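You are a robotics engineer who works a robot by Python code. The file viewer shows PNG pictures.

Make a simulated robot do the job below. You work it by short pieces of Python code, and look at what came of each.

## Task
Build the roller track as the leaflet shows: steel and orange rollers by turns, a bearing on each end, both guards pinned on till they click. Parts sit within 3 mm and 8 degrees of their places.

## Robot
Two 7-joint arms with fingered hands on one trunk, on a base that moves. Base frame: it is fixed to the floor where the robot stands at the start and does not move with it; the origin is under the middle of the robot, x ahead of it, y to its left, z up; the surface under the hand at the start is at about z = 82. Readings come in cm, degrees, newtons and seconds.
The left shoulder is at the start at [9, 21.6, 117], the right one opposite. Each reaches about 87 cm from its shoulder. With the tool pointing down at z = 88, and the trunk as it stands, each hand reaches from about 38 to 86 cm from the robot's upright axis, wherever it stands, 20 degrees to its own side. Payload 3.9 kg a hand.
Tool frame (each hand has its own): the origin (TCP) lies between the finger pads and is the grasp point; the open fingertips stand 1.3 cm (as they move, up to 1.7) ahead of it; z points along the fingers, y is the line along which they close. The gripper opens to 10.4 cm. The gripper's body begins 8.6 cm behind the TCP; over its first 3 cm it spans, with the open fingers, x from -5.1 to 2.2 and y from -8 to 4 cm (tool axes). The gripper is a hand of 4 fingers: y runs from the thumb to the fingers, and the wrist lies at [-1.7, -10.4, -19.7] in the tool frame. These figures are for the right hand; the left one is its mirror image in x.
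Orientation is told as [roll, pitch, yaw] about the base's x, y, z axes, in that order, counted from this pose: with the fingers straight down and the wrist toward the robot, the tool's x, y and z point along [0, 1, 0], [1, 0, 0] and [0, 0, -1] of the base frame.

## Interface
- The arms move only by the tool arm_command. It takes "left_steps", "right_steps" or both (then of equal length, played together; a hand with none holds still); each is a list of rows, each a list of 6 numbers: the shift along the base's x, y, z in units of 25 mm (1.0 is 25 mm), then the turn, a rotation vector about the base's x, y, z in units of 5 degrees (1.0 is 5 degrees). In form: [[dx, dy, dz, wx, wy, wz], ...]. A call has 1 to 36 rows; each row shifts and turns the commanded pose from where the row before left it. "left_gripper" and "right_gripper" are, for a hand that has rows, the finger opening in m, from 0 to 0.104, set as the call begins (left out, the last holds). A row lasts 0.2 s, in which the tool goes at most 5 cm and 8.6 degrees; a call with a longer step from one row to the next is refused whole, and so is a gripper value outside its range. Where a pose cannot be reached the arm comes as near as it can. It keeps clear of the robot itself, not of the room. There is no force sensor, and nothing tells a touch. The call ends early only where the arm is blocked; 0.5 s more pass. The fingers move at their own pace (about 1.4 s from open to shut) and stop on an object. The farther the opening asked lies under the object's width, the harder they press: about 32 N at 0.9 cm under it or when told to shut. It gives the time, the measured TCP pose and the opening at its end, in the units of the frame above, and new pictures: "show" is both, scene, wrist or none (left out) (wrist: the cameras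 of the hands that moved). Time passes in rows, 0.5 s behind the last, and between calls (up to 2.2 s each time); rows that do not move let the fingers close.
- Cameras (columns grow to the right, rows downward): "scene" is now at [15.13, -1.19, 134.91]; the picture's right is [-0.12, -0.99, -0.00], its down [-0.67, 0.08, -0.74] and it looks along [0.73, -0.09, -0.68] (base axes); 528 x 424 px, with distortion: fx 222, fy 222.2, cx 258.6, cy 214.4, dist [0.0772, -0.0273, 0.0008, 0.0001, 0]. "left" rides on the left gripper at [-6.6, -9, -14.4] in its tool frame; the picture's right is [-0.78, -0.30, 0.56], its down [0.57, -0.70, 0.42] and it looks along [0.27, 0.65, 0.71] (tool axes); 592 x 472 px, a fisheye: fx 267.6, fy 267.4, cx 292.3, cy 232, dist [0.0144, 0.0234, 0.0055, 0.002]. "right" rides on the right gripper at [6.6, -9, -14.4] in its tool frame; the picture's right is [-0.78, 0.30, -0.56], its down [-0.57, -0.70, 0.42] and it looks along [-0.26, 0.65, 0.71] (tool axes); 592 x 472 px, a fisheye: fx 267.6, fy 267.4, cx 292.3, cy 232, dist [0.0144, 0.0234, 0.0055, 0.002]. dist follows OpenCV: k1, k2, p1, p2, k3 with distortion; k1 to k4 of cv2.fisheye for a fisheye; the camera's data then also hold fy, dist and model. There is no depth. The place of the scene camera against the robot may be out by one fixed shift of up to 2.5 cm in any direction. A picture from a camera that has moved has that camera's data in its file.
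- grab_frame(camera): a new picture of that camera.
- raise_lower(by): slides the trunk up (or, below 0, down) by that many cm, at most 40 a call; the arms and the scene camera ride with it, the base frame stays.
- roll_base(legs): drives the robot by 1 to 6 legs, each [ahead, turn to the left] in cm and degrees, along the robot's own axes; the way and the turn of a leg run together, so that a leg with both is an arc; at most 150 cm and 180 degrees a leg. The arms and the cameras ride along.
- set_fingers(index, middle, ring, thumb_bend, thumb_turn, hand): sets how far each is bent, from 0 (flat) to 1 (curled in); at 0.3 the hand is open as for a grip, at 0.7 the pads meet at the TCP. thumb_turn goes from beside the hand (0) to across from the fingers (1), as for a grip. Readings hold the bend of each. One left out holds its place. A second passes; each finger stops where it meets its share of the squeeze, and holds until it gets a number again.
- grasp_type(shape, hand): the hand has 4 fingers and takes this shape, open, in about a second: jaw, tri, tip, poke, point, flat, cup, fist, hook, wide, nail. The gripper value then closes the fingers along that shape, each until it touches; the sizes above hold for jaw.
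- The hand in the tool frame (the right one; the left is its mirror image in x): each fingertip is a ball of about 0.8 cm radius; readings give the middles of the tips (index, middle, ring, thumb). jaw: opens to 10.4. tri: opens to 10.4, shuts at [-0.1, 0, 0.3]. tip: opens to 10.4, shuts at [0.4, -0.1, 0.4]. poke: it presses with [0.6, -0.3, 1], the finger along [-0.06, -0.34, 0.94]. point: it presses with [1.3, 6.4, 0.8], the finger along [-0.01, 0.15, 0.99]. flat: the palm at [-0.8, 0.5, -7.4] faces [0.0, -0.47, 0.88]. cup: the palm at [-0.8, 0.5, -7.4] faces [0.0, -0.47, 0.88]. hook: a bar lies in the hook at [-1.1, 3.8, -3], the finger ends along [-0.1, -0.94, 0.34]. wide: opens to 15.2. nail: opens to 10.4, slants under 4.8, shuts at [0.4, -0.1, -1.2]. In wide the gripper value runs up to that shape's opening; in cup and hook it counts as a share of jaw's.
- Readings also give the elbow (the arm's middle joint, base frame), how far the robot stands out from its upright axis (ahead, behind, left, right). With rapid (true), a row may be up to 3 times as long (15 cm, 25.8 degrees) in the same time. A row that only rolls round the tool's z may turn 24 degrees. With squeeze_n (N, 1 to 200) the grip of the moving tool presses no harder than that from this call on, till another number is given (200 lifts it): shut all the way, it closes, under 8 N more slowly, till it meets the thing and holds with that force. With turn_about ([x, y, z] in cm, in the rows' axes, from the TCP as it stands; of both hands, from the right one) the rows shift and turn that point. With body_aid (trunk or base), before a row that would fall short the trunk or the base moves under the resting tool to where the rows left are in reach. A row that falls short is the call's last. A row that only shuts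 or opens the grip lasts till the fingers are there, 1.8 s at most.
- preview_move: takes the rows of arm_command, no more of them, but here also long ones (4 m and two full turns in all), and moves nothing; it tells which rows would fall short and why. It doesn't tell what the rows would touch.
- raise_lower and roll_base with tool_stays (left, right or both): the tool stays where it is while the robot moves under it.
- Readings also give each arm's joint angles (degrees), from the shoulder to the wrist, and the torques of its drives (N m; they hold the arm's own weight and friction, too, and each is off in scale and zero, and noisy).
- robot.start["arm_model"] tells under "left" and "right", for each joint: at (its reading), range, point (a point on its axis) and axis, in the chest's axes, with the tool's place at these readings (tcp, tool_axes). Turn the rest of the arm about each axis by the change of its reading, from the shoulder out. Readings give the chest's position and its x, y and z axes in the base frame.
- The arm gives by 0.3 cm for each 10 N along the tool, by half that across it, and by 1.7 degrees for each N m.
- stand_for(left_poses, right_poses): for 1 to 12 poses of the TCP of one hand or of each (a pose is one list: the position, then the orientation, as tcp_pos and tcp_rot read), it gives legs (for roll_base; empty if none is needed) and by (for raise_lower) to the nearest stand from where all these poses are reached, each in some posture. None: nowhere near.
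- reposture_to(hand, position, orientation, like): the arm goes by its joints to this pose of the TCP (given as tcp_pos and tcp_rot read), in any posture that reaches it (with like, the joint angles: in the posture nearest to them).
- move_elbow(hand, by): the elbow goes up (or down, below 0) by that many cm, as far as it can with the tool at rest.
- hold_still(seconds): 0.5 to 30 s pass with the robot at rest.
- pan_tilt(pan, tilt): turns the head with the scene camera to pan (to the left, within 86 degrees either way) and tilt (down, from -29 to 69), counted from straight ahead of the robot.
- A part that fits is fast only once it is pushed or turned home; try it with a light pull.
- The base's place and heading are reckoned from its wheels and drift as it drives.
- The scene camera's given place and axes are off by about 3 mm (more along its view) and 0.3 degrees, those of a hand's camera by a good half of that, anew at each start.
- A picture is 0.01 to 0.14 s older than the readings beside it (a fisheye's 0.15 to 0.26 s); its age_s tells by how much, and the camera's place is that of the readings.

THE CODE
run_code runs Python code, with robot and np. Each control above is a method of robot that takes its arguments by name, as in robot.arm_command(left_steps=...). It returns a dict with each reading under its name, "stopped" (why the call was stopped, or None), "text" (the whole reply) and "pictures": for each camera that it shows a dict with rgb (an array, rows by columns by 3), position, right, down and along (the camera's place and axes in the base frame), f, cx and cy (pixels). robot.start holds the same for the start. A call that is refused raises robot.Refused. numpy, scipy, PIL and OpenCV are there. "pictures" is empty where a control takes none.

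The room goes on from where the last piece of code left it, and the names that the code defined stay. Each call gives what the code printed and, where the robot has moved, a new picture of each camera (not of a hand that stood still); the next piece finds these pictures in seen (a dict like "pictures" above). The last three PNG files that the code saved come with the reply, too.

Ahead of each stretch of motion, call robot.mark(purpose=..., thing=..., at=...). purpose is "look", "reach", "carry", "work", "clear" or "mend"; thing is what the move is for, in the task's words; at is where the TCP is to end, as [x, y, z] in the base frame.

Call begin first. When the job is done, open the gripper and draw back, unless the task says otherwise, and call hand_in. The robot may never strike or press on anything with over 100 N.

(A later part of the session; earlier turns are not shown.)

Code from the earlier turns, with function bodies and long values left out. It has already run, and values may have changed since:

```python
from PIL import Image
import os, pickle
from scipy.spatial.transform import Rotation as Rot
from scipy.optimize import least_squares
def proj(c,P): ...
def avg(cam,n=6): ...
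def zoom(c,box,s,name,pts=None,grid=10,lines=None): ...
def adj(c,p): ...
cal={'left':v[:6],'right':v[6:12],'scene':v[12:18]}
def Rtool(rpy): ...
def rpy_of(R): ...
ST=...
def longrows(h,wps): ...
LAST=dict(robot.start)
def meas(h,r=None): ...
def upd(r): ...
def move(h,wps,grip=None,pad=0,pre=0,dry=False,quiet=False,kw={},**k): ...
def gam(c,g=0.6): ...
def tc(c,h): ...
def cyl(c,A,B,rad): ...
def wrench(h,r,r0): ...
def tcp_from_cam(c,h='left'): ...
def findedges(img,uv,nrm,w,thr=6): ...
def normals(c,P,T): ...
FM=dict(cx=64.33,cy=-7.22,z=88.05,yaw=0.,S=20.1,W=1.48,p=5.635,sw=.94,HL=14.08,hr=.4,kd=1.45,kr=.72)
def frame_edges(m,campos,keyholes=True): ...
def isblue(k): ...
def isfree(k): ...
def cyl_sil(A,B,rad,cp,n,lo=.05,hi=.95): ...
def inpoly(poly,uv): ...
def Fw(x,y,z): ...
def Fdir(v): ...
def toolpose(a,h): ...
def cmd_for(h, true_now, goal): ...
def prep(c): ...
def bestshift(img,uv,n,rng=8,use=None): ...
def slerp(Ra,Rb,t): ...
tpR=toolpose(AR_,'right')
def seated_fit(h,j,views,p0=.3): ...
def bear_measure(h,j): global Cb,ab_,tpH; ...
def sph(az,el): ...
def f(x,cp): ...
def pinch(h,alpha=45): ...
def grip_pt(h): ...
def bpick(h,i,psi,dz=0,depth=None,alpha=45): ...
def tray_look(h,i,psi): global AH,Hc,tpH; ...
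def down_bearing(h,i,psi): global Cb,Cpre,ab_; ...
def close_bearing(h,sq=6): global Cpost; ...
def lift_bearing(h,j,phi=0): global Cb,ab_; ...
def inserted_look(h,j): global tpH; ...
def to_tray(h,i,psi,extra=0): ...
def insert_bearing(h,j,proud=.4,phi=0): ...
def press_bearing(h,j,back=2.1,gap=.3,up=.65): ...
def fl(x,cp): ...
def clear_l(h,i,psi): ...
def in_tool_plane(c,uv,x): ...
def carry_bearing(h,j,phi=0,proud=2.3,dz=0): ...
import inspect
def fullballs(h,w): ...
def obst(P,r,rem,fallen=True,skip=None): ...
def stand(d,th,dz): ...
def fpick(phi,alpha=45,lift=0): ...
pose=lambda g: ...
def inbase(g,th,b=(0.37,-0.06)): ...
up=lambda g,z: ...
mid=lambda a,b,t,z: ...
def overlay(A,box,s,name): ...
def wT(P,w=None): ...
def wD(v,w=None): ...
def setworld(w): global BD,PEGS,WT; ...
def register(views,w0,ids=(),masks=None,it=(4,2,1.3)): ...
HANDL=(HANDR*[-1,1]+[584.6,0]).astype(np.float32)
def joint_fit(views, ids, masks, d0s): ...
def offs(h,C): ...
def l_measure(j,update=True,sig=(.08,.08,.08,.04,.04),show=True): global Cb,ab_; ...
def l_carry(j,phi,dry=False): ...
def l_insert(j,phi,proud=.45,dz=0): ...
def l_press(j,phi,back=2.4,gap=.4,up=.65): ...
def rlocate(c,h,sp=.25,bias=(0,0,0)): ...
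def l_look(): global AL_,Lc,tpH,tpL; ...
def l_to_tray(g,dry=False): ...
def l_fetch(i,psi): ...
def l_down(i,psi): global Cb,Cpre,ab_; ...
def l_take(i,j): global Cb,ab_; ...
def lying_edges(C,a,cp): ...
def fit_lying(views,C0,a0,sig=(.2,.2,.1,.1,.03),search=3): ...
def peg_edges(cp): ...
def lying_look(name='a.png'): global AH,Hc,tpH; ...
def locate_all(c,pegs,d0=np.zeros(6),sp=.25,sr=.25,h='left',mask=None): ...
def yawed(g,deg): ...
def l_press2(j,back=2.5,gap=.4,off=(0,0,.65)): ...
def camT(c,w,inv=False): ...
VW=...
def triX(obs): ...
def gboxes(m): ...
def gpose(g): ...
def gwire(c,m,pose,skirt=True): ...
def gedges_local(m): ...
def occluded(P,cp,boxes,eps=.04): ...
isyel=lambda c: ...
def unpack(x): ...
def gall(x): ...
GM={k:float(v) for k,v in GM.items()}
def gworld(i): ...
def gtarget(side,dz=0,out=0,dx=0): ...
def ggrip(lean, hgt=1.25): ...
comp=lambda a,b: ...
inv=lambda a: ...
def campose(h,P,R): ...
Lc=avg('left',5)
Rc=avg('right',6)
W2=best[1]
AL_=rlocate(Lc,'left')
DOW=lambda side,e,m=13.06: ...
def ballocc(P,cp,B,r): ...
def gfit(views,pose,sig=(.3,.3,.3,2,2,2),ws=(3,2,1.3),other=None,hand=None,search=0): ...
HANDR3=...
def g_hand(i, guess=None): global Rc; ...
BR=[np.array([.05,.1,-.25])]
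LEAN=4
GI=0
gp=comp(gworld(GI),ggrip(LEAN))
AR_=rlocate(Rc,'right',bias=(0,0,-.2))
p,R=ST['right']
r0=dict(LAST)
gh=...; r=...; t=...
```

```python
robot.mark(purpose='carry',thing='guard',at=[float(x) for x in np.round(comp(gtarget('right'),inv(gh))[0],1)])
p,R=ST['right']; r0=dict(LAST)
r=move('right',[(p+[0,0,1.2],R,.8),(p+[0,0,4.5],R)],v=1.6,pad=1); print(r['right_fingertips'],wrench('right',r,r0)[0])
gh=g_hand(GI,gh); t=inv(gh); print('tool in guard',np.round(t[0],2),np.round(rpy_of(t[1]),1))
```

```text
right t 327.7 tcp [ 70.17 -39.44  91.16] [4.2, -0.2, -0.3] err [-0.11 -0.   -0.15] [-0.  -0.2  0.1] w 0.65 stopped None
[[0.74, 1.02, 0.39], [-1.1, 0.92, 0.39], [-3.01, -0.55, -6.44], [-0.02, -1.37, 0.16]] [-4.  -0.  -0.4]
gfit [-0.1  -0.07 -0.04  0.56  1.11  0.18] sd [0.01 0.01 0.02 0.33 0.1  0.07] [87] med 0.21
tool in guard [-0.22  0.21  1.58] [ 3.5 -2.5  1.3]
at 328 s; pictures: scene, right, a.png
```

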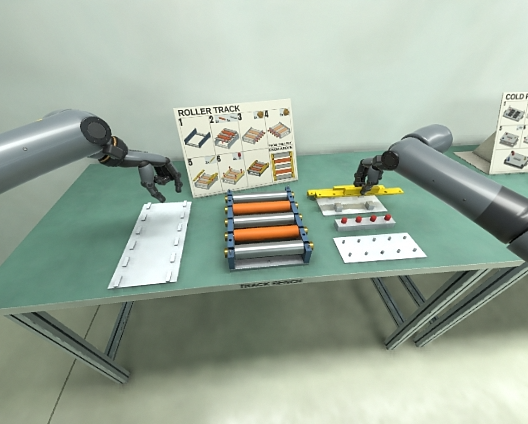

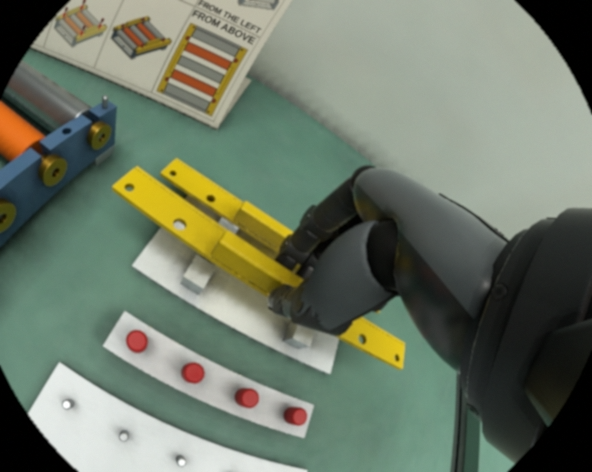

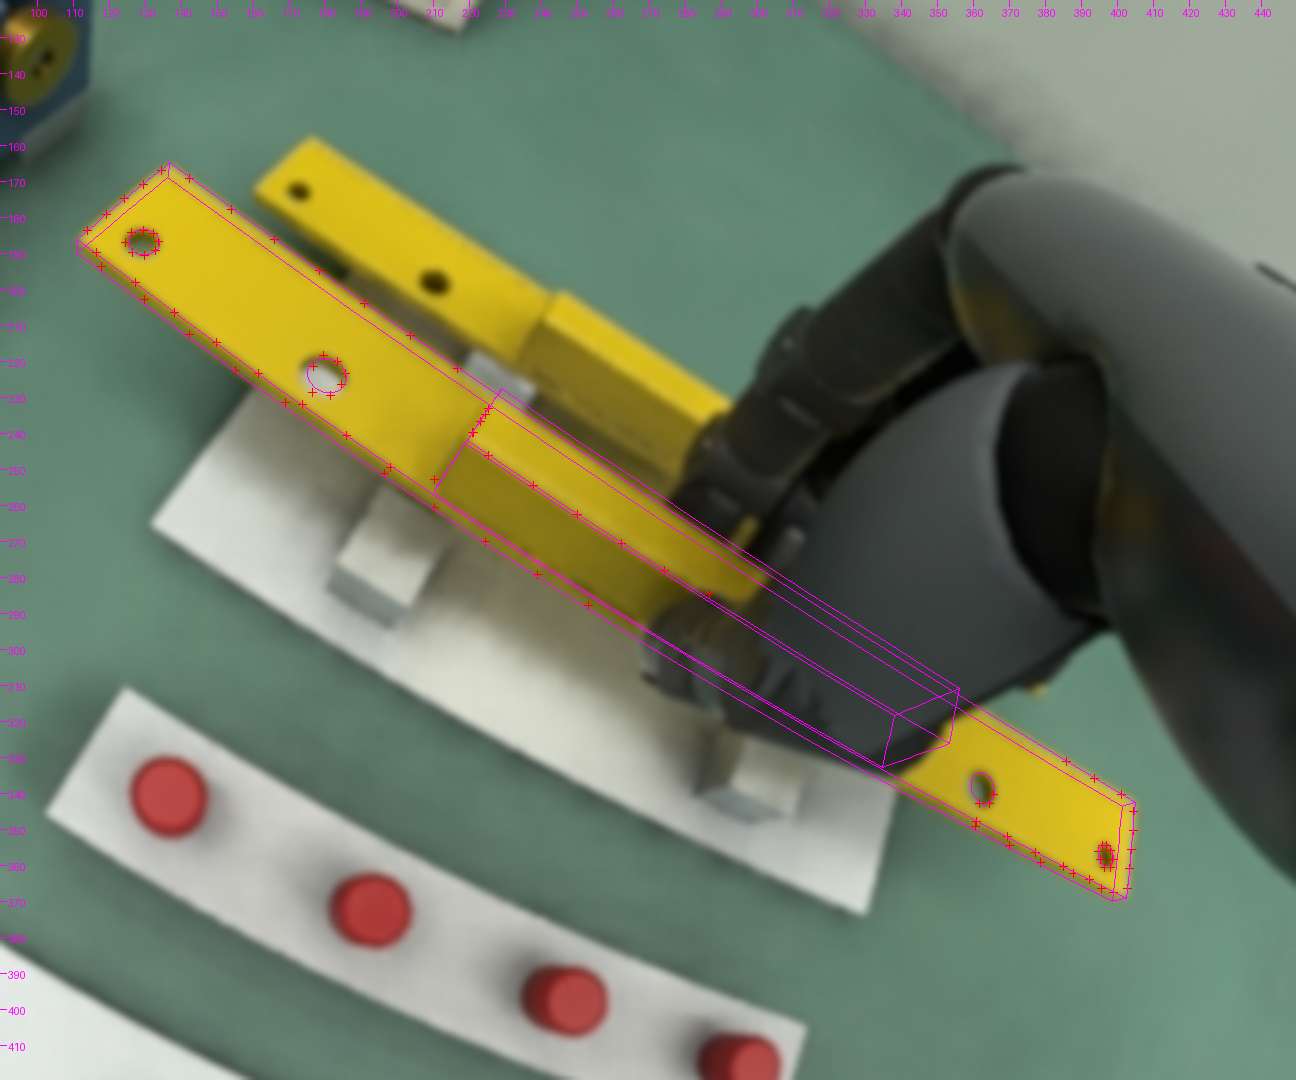

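```python
def g_look(side,other=None,show=True,guess=None):
    global Rc,Lc,AL_,AR_,tpR,gh,gw
    Rc=avg('right',6); Lc=avg('left',4); AL_=rlocate(Lc,'left',bias=(0,.07,.15)); AR_=rlocate(Rc,'right',bias=(0,0,-.1)); tpR=toolpose(AR_,'right')
    gw,M=gfit([(AR_,HANDR3),(AL_,HANDL)],guess or comp(tpR,gh),sig=(.2,.2,.2,2,1.5,1.5),ws=(2.5,1.6,1.2),hand=tpR,other=other)
    gh=comp(inv(tpR),gw); tg=gtarget(side); s=-1 if side=='right' else 1; Ri=Rot.from_euler('z',-FM['yaw'],degrees=True)
    for e in(-1,1):
        hs=[gw[0]+gw[1]@[0,y*GM['hs'],-.42] for y in(1,-1)]; hp=max(hs,key=lambda q:q[0]*e); print('near' if e<0 else 'far ','hole bottom - dowel foot: dx,out,dz',np.round(Ri.apply(hp-DOW(side,e))*[1,s,1],2))
    print('guard turn (about x,y,z)',np.round(np.degrees(Rot.from_matrix(gw[1]@tg[1].T).as_rotvec()),2),'true-cmd',np.round(tpR[0]-ST['right'][0],2))
    if show:
        ims=[]
        for c,hw,sc in((AR_,42,6),(AL_,28,9)):
            row=[]
            for e in(-1,1):
                cx,cy=proj(c,DOW(side,e)+[-e*1.2,0,1])[0].astype(int); L=gwire(c,GM,gw,False)+cyl(c,DOW(side,e),DOW(side,e)+[0,0,1.2],.27)
                zoom(gam(c,.9),(cx-hw,cy-hw,cx+hw,cy+hw),sc,'b.png',lines=L if show==True else None); row.append(np.array(Image.open('b.png').convert('RGB')))
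            ims.append(np.hstack(row))
        Image.fromarray(np.vstack(ims)).save('a.png'); os.remove('b.png')
def g_cmd(side,dz,out,dx=0,hedge=.35):
    g=cmd_for('right',tpR,comp(gtarget(side,dz,out,dx),inv(gh))); return g[0]+hedge*(meas('right')[0]-ST['right'][0]),g[1]
b=comp(gtarget('right',2.8,.5),inv(gh)); b=(b[0]-[.1,.1,-.2],b[1]); p,R=ST['right']
wps=[(np.r_[p[:2]+[-1,2],95],slerp(R,b[1],.1)),(np.r_[b[0][:2]+[.3,-2.5],95.8],slerp(R,b[1],.93)),(b[0],b[1],1.2)]
move('right',wps,dry=True,w=6)
r=move('right',wps,pad=2,w=6); print(r['right_joint angles'])
g_look('right')
```

```text
19 rows every row is in reach
right fingertips at the last pose, as now bent (base frame): [[65.1, -18.8, 92.8], [63.2, -18.7, 92.7], [60.9, -17.1, 99.3], [64.3, -16.5, 92.8]]
right t 332.1 tcp [ 64.14 -17.95  93.14] [3.5, -2.6, -89.1] err [-0.14 -0.16  0.02] [-0.1   0.    0.01] w 0.68 stopped None
[77.4, 40.1, -74.8, 84.4, 61.5, -115.7, 145.0]
rlocate left score 95 n 108 med 0.16 shift [-0.05  0.07  0.13]
rlocate right score 26 n 33 med 0.19 shift [ 0.29  0.04 -0.23]
gfit [ 0.07 -0.06 -0.04 -0.54  1.67 -2.09] sd [0.01 0.02 0.01 0.34 0.08 0.1 ] [49, 143] med 0.25
near hole bottom - dowel foot: dx,out,dz [0.19 0.14 3.05]
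far  hole bottom - dowel foot: dx,out,dz [0.16 1.14 2.45]
guard turn (about x,y,z) [-0.66  1.33 -2.2 ] true-cmd [ 0.21  0.03 -0.21]
at 332 s; pictures: scene, right, a.png
```

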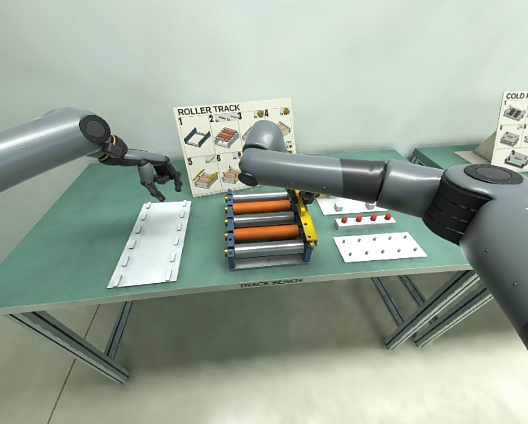

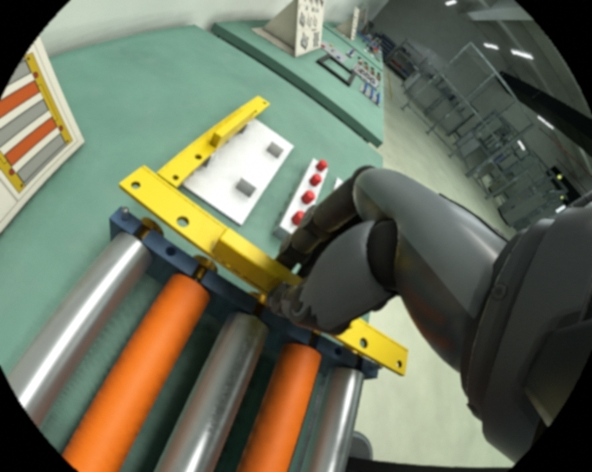

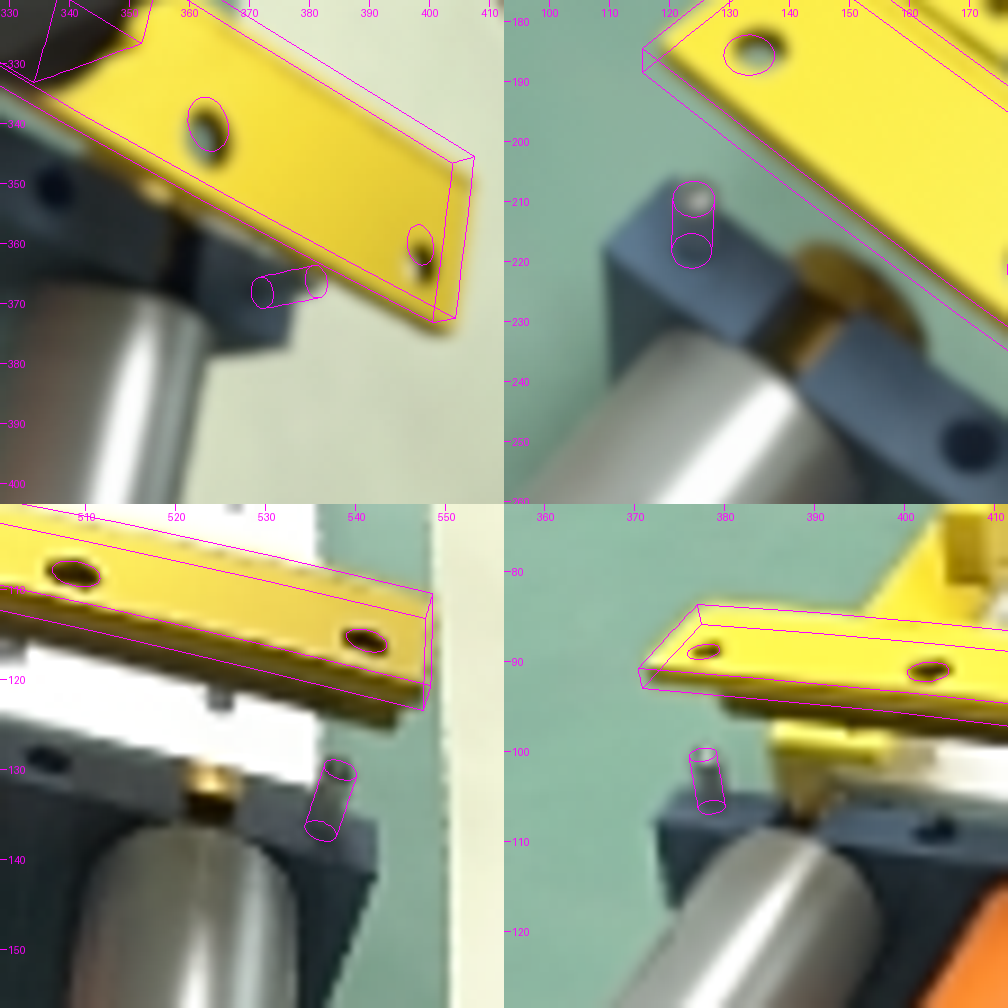

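```python
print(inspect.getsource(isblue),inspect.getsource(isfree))
blue2=lambda c:(c[:,2]>c[:,0]*1.18+2)&(c[:,2]>c[:,1]*1.04)
def scene_edges(cp):
    P,T=frame_edges(FM,cp,False); k=np.zeros(len(P),int); Ps=[P];Ts=[T];K=[k]
    for j in range(5):
        p,t=cyl_sil(Fw((j-2)*FM['p'],-7.5,-1.62),Fw((j-2)*FM['p'],7.5,-1.62),1.8,cp,6); Ps.append(p);Ts.append(t);K.append(np.full(len(p),1+j%2))
    for s in('left','right'):
        for e in(1,-1):
            p,t=cyl_sil(DOW(s,e)+[0,0,.2],DOW(s,e)+[0,0,.95],.27,cp,3); Ps.append(p);Ts.append(t);K.append(np.full(len(p),3))
    return np.vstack(Ps),np.vstack(Ts),np.concatenate(K)
isor=lambda c:(c[:,0]>c[:,1]*1.4)&(c[:,0]>c[:,2]*2)
def rollocc(P,cp):
    occ=np.zeros(len(P),bool); ax=Fdir([0,1,0]); d=cp-P; L=np.linalg.norm(d,axis=1); d=d/L[:,None]
    for j in range(5):
        o=P-Fw((j-2)*FM['p'],0,-1.62); op=o-np.outer(o@ax,ax); dp=d-np.outer(d@ax,ax); t=-(op*dp).sum(1)/(dp*dp).sum(1); q=op+dp*t[:,None]
        occ|=(t>.3)&(np.linalg.norm(q,axis=1)<1.78)&(np.abs((o+d*t[:,None])@ax)<9)
    return occ
def gjoint(cams,masks,pose,hand,placed=(),ws=(2.5,1.8,1.3,1.2)):
    Pl,Tl=gedges_local(GM); nv=len(cams); x=np.zeros(6+6*nv); sig=np.r_[[.4]*3+[3]*3,([.15]*3+[.25]*3)*nv]
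    ps=lambda x:(pose[0]+x[:3],Rot.from_rotvec(np.radians(x[3:6])).as_matrix()@pose[1])
    fb=[((Fw(0,s*FM['S']/2,0),Rot.from_euler('z',FM['yaw'],degrees=True).as_matrix()),(-14.05,-.75,-6),(14.05,.75,0)) for s in(1,-1)]+[(g,lo,hi) for g in placed for lo,hi in gboxes(GM)]
    B,rr=fullballs('right',1.5); B=hand[0]+B@hand[1].T
    for w in ws:
        p,R=ps(x); Pg=p+Pl@R.T; Tg=Tl@R.T; bx=[((p,R),lo,hi) for lo,hi in gboxes(GM)]+fb; M=[]
        for vi,(c0,mask) in enumerate(zip(cams,masks)):
            c=adj(c0,x[6+6*vi:12+6*vi]); Pf,Tf,K=scene_edges(c['position']); P=np.vstack([Pg,Pf]);T=np.vstack([Tg,Tf]);K=np.r_[np.full(len(Pg),9),K]
            uv,n=normals(c,P,T); vis=~occluded(P,c['position'],bx)&~rollocc(P,c['position'])&(np.hypot(uv[:,0]-292,uv[:,1]-232)<310)&~inpoly(mask,uv)&((P-c['position'])@c['along']>3)
            if np.linalg.norm(c['position']-hand[0])>22: vis&=~ballocc(P,c['position'],B,rr*1.1)
            e,ok,ca,cb=findedges(prep(c0),uv,n,w,5); y=isyel(ca)|isyel(cb)
            ok&=vis&np.where(K==9,y,~y&np.where(K==0,blue2(ca)|blue2(cb),np.where(K==2,isor(ca)|isor(cb),True))); M.append((e,n,ok,Pf,K))
        def res(x):
            p,R=ps(x); Pg=p+Pl@R.T; r=[x/sig]
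            for vi,(e,n,ok,Pf,K) in enumerate(M):
                q=((proj(adj(cams[vi],x[6+6*vi:12+6*vi]),np.vstack([Pg,Pf])[ok])-e[ok])*n[ok]).sum(1)/np.where(np.isin(K[ok],(1,2)),.9,.5); r.append(np.sign(q)*1.2*np.sqrt(np.log1p((q/1.2)**2)))
            return np.concatenate(r)
        s=least_squares(res,x,max_nfev=20); x=s.x
    print('joint',np.round(x,2),'sd',np.round(np.sqrt(np.diag(np.linalg.inv(s.jac.T@s.jac)))[:6],2),[(int((m[2]&(m[4]==9)).sum()),int((m[2]&(m[4]!=9)).sum())) for m in M],'med',round(np.median(np.abs(s.fun[len(x):]))*.5,2))
    return ps(x),[adj(c,x[6+6*vi:12+6*vi]) for vi,c in enumerate(cams)]
PLACED=[]
def g_look(side,new=True,overlay=True):
    global Rc,Lc,AL_,AR_,tpR,gh,gw
    if new: Rc=avg('right',6); Lc=avg('left',4)
    AL_=rlocate(Lc,'left',bias=(0,.07,.15)); AR_=adj(Rc,cal['right']); AR_['position']=AR_['position']+BC[0]
    gh,_=gfit([(tc(Rc,'right'),HANDR3)],gh,sig=(.3,.3,.3,3,3,3),ws=(4,3,2,1.3))
    tpR=toolpose(AR_,'right'); gw,(AR_,AL_)=gjoint([AR_,AL_],[HANDR3,HANDL],comp(tpR,gh),tpR,PLACED)
    BC[0]=AR_['position']-adj(Rc,cal['right'])['position']; tpR=toolpose(AR_,'right')
    gh=comp(inv(tpR),gw); tg=gtarget(side); s=-1 if side=='right' else 1; Ri=Rot.from_euler('z',-FM['yaw'],degrees=True)
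    for e in(-1,1):
        hs=[gw[0]+gw[1]@[0,y*GM['hs'],-.42] for y in(1,-1)]; hp=max(hs,key=lambda q:q[0]*e); print('near' if e<0 else 'far ','hole bottom - dowel foot: dx,out,dz',np.round(Ri.apply(hp-DOW(side,e))*[1,s,1],2))
    t=inv(gh); print('guard turn',np.round(np.degrees(Rot.from_matrix(gw[1]@tg[1].T).as_rotvec()),2),'true-cmd',np.round(tpR[0]-ST['right'][0],2),'tool in guard',np.round(t[0],2),np.round(rpy_of(t[1]),1))
    ims=[]
    for c,hw,sc in((AR_,42,6),(AL_,28,9)):
        row=[]
        for e in(-1,1):
            cx,cy=proj(c,DOW(side,e)+[-e*1.2,0,1])[0].astype(int); L=gwire(c,GM,gw,False)+cyl(c,DOW(side,e),DOW(side,e)+[0,0,1.2],.27)
            zoom(gam(c,.9),(cx-hw,cy-hw,cx+hw,cy+hw),sc,'b.png',lines=L if overlay else None); row.append(np.array(Image.open('b.png').convert('RGB')))
        ims.append(np.hstack(row))
    Image.fromarray(np.vstack(ims)).save('a.png'); os.remove('b.png')
BC=[np.array([.29,.04,-.23])]
g_look('right',new=False)
```

```text
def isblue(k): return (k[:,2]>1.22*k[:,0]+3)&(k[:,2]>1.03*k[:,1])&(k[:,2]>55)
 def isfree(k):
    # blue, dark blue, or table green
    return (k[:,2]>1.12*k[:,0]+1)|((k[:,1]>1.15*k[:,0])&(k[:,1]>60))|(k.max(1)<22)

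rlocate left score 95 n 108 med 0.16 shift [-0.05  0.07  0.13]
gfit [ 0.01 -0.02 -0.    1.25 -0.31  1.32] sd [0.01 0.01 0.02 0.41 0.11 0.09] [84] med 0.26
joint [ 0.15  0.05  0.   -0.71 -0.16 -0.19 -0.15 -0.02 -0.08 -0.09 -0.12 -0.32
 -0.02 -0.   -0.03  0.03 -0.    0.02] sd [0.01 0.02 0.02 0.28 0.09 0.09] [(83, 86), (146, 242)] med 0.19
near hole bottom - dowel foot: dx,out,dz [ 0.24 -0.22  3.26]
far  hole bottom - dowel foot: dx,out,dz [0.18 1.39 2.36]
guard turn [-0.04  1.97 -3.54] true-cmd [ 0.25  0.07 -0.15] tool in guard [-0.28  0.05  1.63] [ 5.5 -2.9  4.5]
at 332 s; pictures: a.png
```

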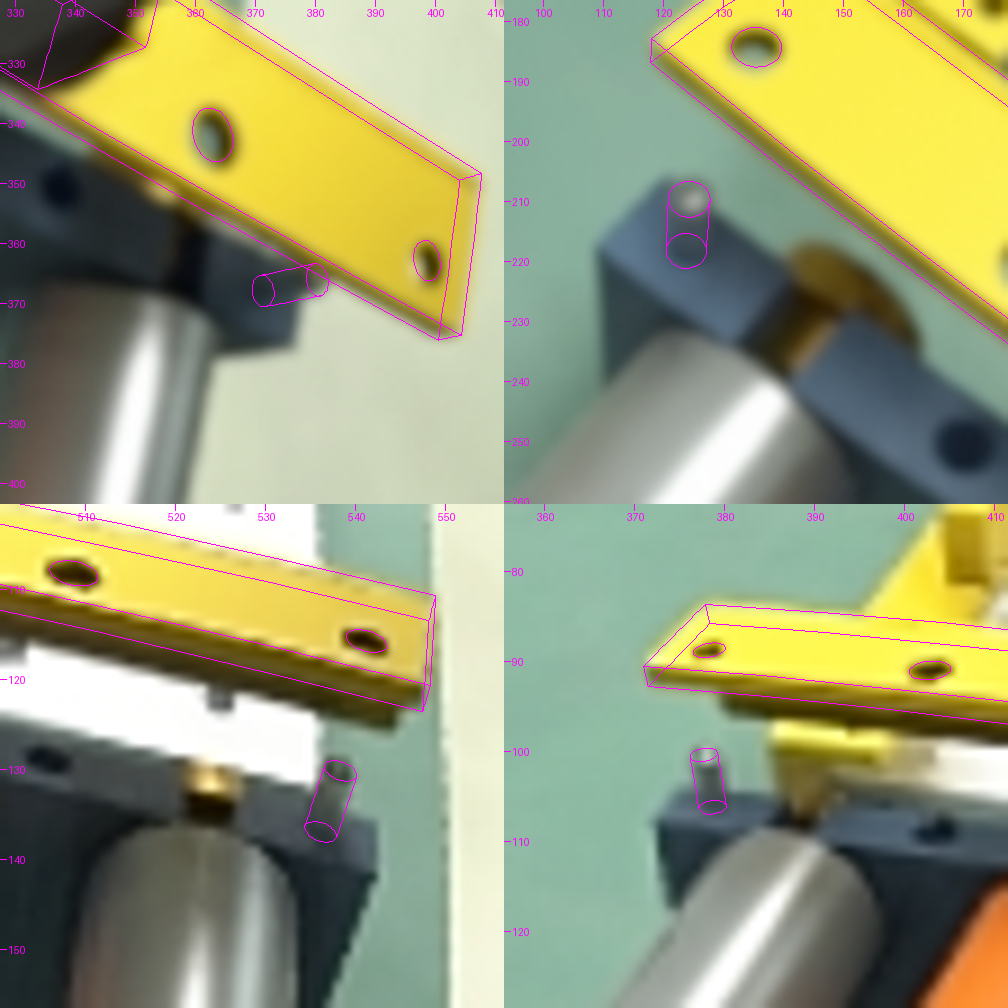

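```python
g=g_cmd('right',1.7,.3); move('right',[g],dry=True,v=.6,w=1.2)
r=move('right',[g],v=.6,w=1.2,pad=2); print(r['right_joint angles'])
g_look('right')
```

```text
6 rows every row is in reach
right fingertips at the last pose, as now bent (base frame): [[64.8, -18.5, 91.7], [62.9, -18.6, 91.6], [60.3, -17.1, 98.0], [63.9, -16.3, 91.7]]
right t 333.8 tcp [ 63.8  -17.7   91.91] [5.2, -2.4, -85.7] err [-0.13 -0.15 -0.11] [ 0.13  0.28 -0.05] w 0.6 stopped None
[81.6, 43.5, -83.3, 89.6, 65.4, -108.7, 148.0]
rlocate left score 87 n 96 med 0.13 shift [-0.05  0.11  0.07]
gfit [-0.05 -0.04 -0.02  0.3   0.89 -1.01] sd [0.02 0.01 0.02 0.34 0.12 0.09] [85] med 0.23
joint [ 0.01 -0.06 -0.02 -0.55 -0.06 -0.17 -0.01 -0.02  0.04 -0.03 -0.09 -0.21
 -0.02 -0.    0.   -0.   -0.02 -0.02] sd [0.01 0.02 0.02 0.29 0.1  0.1 ] [(83, 60), (139, 220)] med 0.17
near hole bottom - dowel foot: dx,out,dz [-0.05  0.53  1.38]
far  hole bottom - dowel foot: dx,out,dz [-0.06  0.03  1.67]
guard turn [ 0.24 -0.64  1.11] true-cmd [ 0.3   0.11 -0.33] tool in guard [-0.25  0.14  1.63] [ 4.7 -2.6  3.5]
at 334 s; pictures: scene, right, a.png
```

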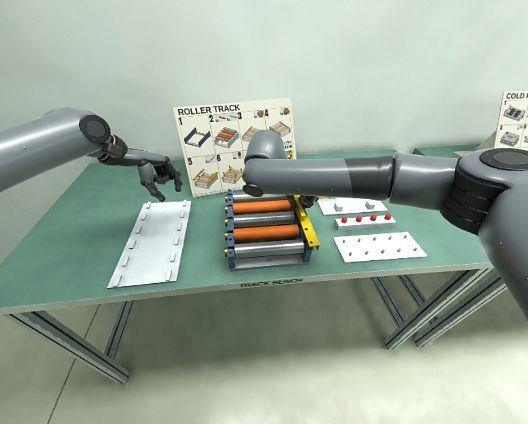

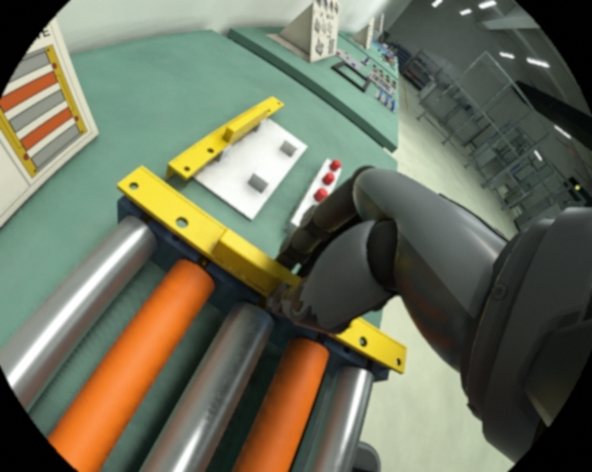

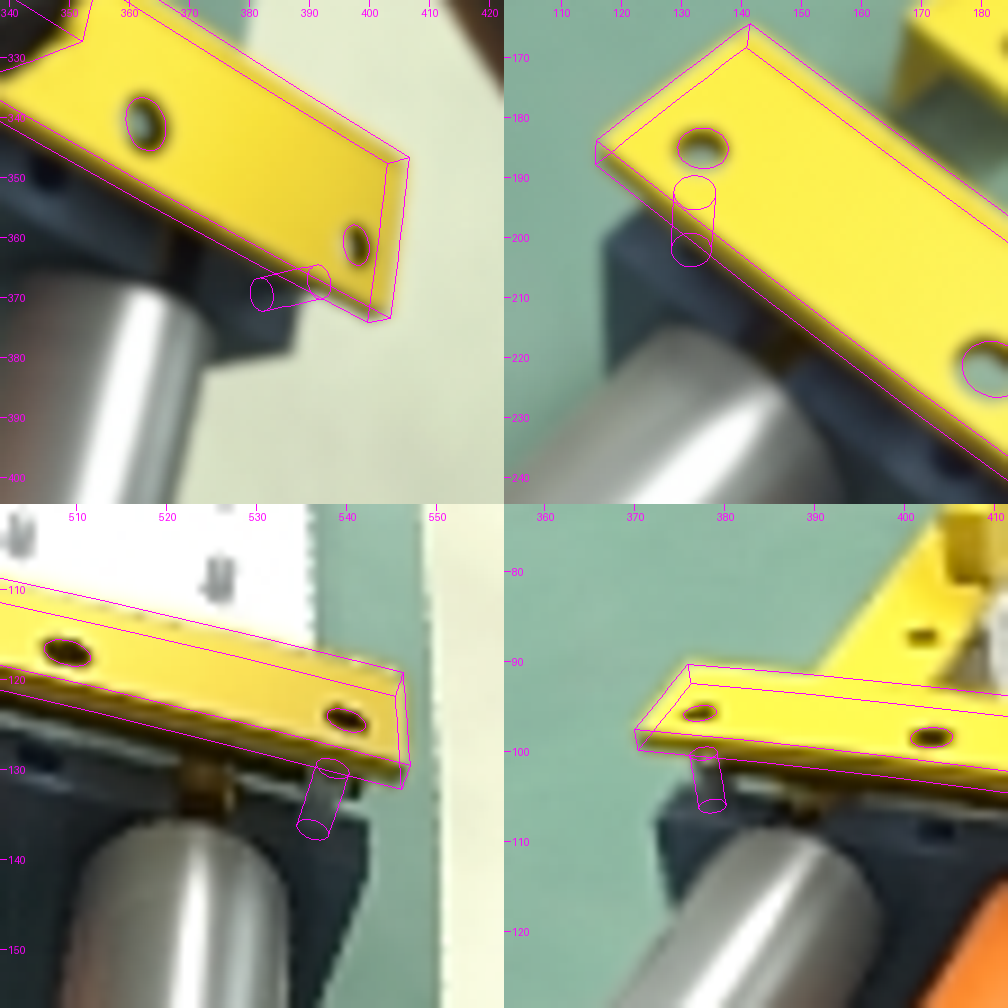

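```python
g=g_cmd('right',1.45,-.02,hedge=.3); g=(g[0],slerp(ST['right'][1],g[1],.8))
r0=dict(LAST); r=move('right',[g],v=.25,w=.6,pad=2); print(wrench('right',r,r0)[:2])
g_look('right')
```

```text
right t 335.1 tcp [ 64.   -17.43  91.95] [5.1, -2.8, -86.5] err [ 0.02 -0.14  0.04] [-0.09 -0.15  0.03] w 0.6 stopped None
(array([ 3.4,  3.3, -0.5]), array([-0.69,  0.67, -0.5 ]))
rlocate left score 82 n 94 med 0.15 shift [-0.09  0.12  0.05]
gfit [ 0.01 -0.    0.    0.15 -0.07  0.08] sd [0.02 0.01 0.02 0.36 0.12 0.09] [84] med 0.23
joint [ 0.1   0.07 -0.05 -0.17 -0.06 -0.16 -0.07  0.01 -0.03  0.07  0.08 -0.19
 -0.04 -0.03  0.    0.04 -0.06 -0.03] sd [0.02 0.03 0.03 0.31 0.11 0.12] [(82, 52), (133, 205)] med 0.19
near hole bottom - dowel foot: dx,out,dz [0.07 0.14 1.31]
far  hole bottom - dowel foot: dx,out,dz [0.08 0.03 1.48]
guard turn [-0.23 -0.38  0.25] true-cmd [ 0.37  0.07 -0.34] tool in guard [-0.25  0.1   1.64] [ 4.9 -2.6  3.6]
at 335 s; pictures: scene, a.png
```

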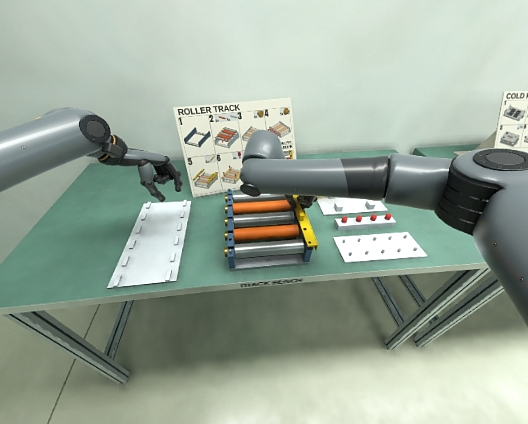

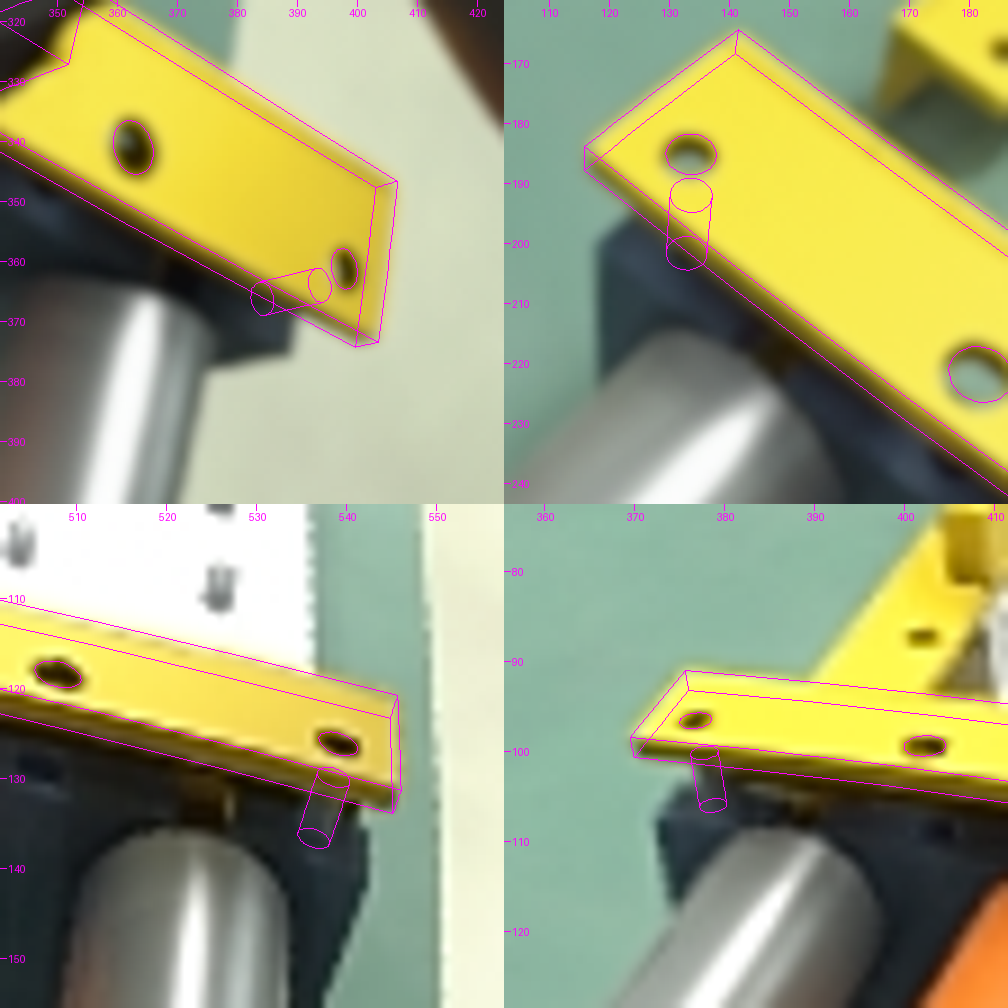

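```python
g1=g_cmd('right',1.2,-.02,hedge=.2); g2=g_cmd('right',.45,-.02,hedge=.2); R_=slerp(ST['right'][1],g1[1],.7)
r0=dict(LAST); r=move('right',[(g1[0],R_),(g2[0],R_)],v=.22,w=.6,pad=2,rnd=.1); print(wrench('right',r,r0)[:2])
g_look('right')
```

```text
right t 337.0 tcp [ 64.01 -17.31  90.89] [4.6, -2.7, -86.5] err [ 0.09 -0.09 -0.09] [-0.18  0.09  0.18] w 0.6 stopped None
(array([-0.5, -1.7,  0.3]), array([ 0.29, -0.16,  0.16]))
rlocate left score 79 n 89 med 0.13 shift [-0.05  0.1   0.08]
gfit [ 0.01 -0.    0.01  0.26  0.29  0.25] sd [0.01 0.01 0.02 0.35 0.11 0.08] [79] med 0.22
joint [-0.04 -0.07  0.06  0.18 -0.04  0.07  0.13 -0.05  0.01 -0.01  0.12  0.
  0.03 -0.03 -0.02  0.07  0.07 -0.02] sd [0.02 0.05 0.04 0.34 0.11 0.14] [(75, 34), (124, 180)] med 0.17
near hole bottom - dowel foot: dx,out,dz [0.03 0.06 0.45]
far  hole bottom - dowel foot: dx,out,dz [0.04 0.02 0.52]
guard turn [ 0.25 -0.17  0.09] true-cmd [ 0.38  0.03 -0.3 ] tool in guard [-0.27  0.1   1.65] [ 4.6 -3.   3.8]
at 337 s; pictures: scene, right, a.png
```

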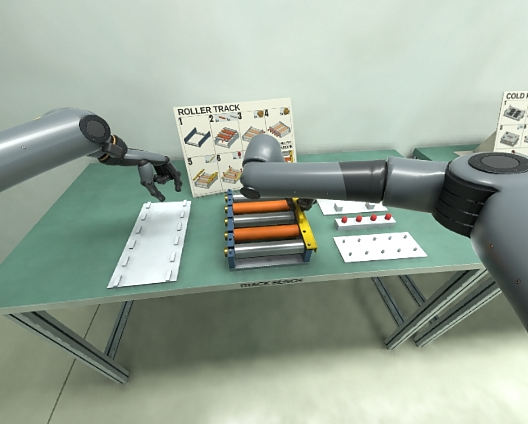

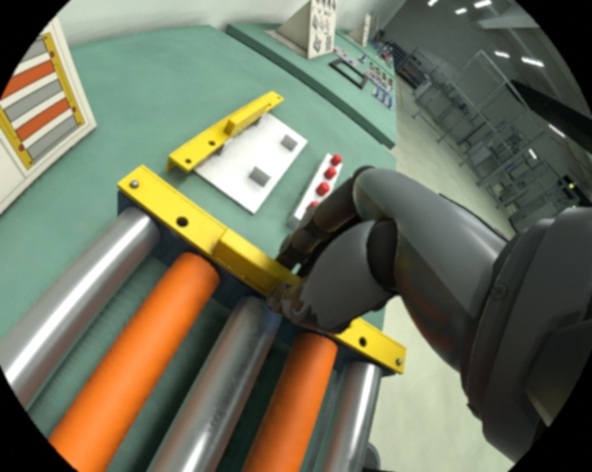

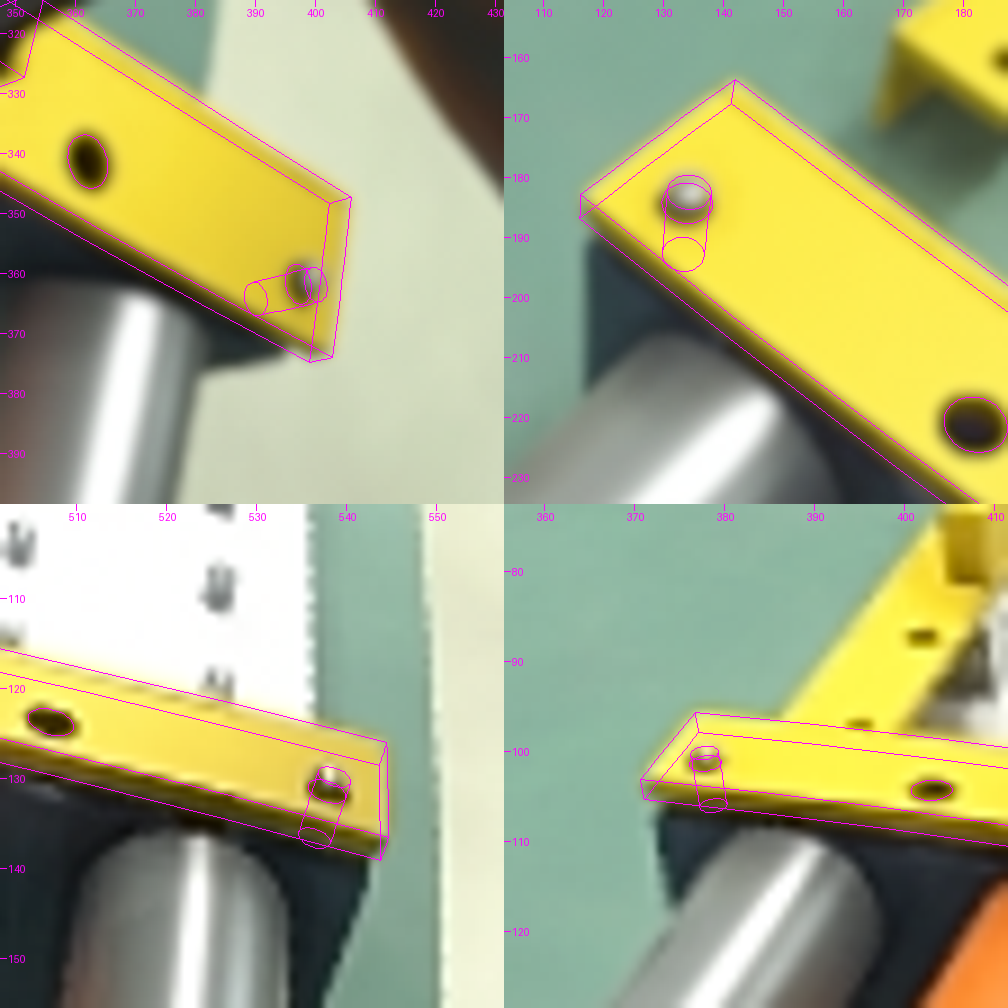

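```python
p,R=ST['right']; r0=dict(LAST)
r=move('right',[(p+[-.02,.02,-.68],R)],v=.25,pad=1); print(wrench('right',r,r0)[:2])
g_look('right')
if abs(gw[0][2]-gtarget('right')[0][2])<.15:
    robot.mark(purpose='clear',thing='guard',at=[float(x) for x in np.round(ST['right'][0]+[0,0,5],1)])
    move('right',[],grip=3.2,pad=1)
```

```text
right t 338.3 tcp [ 63.95 -17.36  90.45] [4.7, -2.7, -86.6] err [ 0.05 -0.16  0.15] [-0.17 -0.01  0.09] w 0.61 stopped None
(array([-0.5, -1.4,  3.3]), array([ 0.01, -0.43,  0.2 ]))
rlocate left score 78 n 88 med 0.14 shift [-0.1   0.11  0.06]
gfit [-0.01  0.   -0.04  0.55 -0.21  0.08] sd [0.01 0.01 0.02 0.35 0.12 0.08] [76] med 0.2
joint [ 0.08 -0.02 -0.03  0.1  -0.16 -0.15  0.01 -0.03  0.02  0.01  0.16 -0.23
  0.01 -0.   -0.01  0.01  0.02 -0.01] sd [0.02 0.05 0.04 0.35 0.12 0.14] [(73, 37), (113, 179)] med 0.17
near hole bottom - dowel foot: dx,out,dz [ 0.01  0.12 -0.01]
far  hole bottom - dowel foot: dx,out,dz [0.01 0.18 0.03]
guard turn [ 0.81 -0.09 -0.12] true-cmd [ 0.37 -0.09 -0.12] tool in guard [-0.29  0.08  1.62] [ 4.9 -3.6  3.9]
right t 339.8 tcp [ 63.97 -17.47  90.22] [4.6, -2.7, -86.5] err [ 0.07 -0.27 -0.08] [-0.18  0.09  0.18] w 3.21 stopped None
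at 340 s; pictures: scene, right, a.png
```

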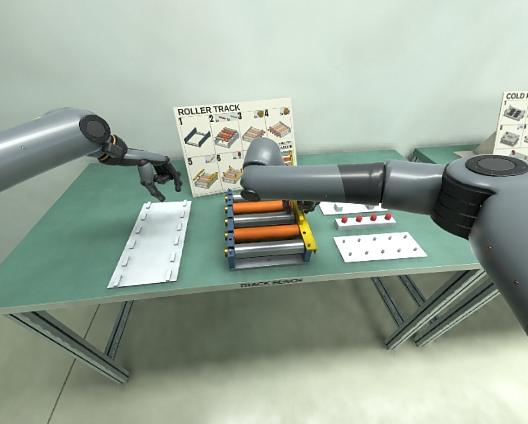

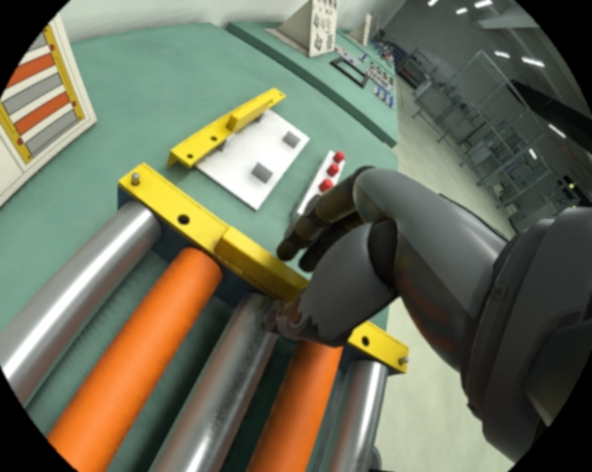

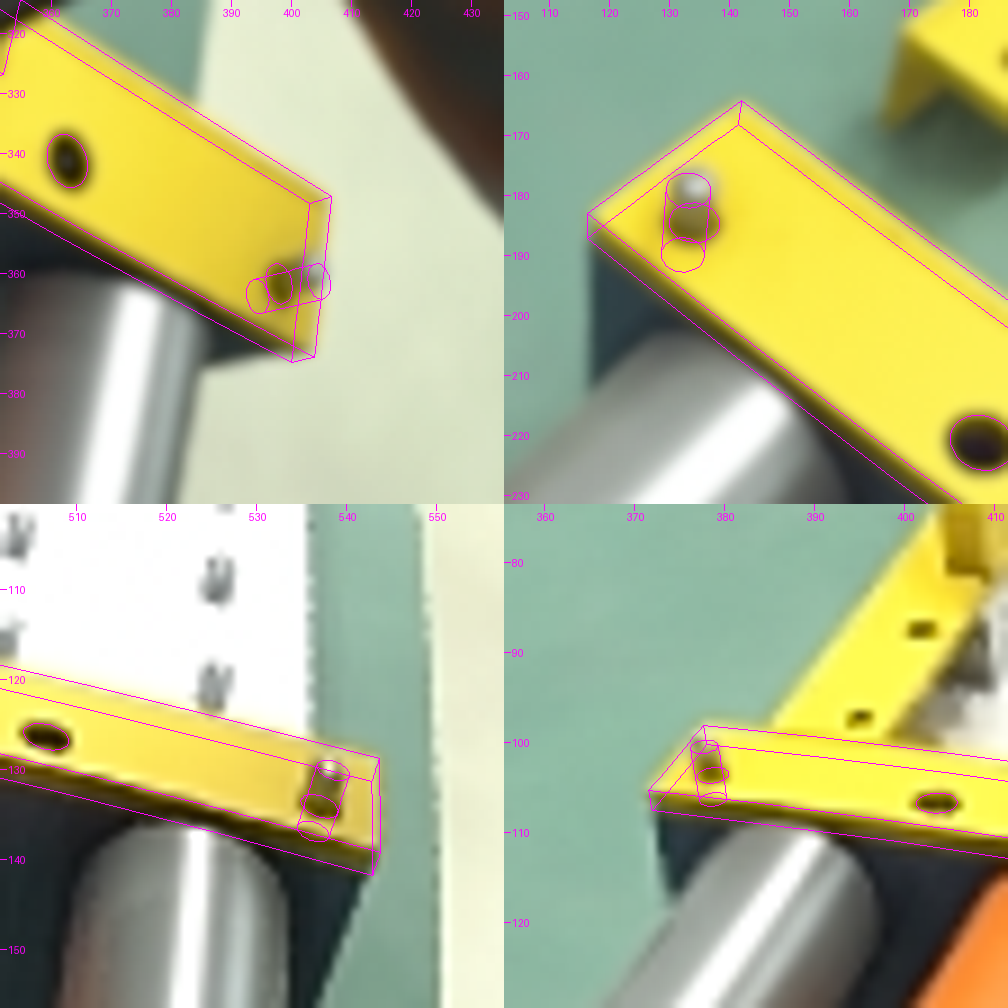

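```python
PLACED=[gtarget('right')]
LEAN=-5; GI=1; gp=comp(gworld(GI),ggrip(LEAN)); BR[0]=np.array([.15,.1,-.25])
robot.mark(purpose='reach',thing='guard',at=[float(x) for x in np.round(gp[0],1)])
p,R=ST['right']
wps=[(p+[0,0,3.2],R,1.5),(p+[2,-3.5,5.5],slerp(R,gp[1],.12)),(gp[0]-BR[0]+[-1,1.5,6.5],slerp(R,gp[1],.95)),(gp[0]-BR[0]+[0,0,2.4],gp[1],1.6)]
move('right',wps,dry=True); r=move('right',wps,pad=2); print(r['right_joint angles'])
gh=g_hand(GI); t=inv(gh); print('tool in guard',np.round(t[0],2),np.round(rpy_of(t[1]),1),'want',np.round(ggrip(LEAN)[0],2))
Lc=avg('left',4); AL_=rlocate(Lc,'left',bias=(0,.07,.1)); g_,M=gfit([(AL_,HANDL)],gtarget('right'),sig=(.1,.1,.1,1,1,1),ws=(2,1.3))
zoom(gam(Lc,.9),(350,70,570,170),7,'b.png',lines=None)
```

```text
18 rows every row is in reach
right fingertips at the last pose, as now bent (base frame): [[79.7, -38.9, 88.7], [79.7, -40.9, 88.9], [76.6, -42.2, 94.9], [74.8, -39.7, 88.9]]
right t 343.9 tcp [ 77.27 -39.56  89.26] [-5.2, 0.0, -0.5] err [0.01 0.1  0.05] [-0.2   0.   -0.12] w 3.22 stopped None
[74.7, 58.0, -84.7, 58.8, 79.6, -41.5, 24.2]
gfit [ 0.13  0.   -0.05  0.59 -0.14 -0.15] sd [0.01 0.01 0.02 0.33 0.1  0.08] [94] med 0.23
tool in guard [-0.16 -0.04  4.01] [-5.1 -0.6 -0.2] want [-0.14  0.13  1.58]
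rlocate left score 77 n 85 med 0.15 shift [-0.03  0.1   0.06]
gfit [-0.03 -0.12  0.04  0.46 -0.11 -0.03] sd [0.02 0.05 0.03 0.5  0.21 0.34] [123] med 0.19
at 344 s; pictures: scene, right, a.png, b.png
```

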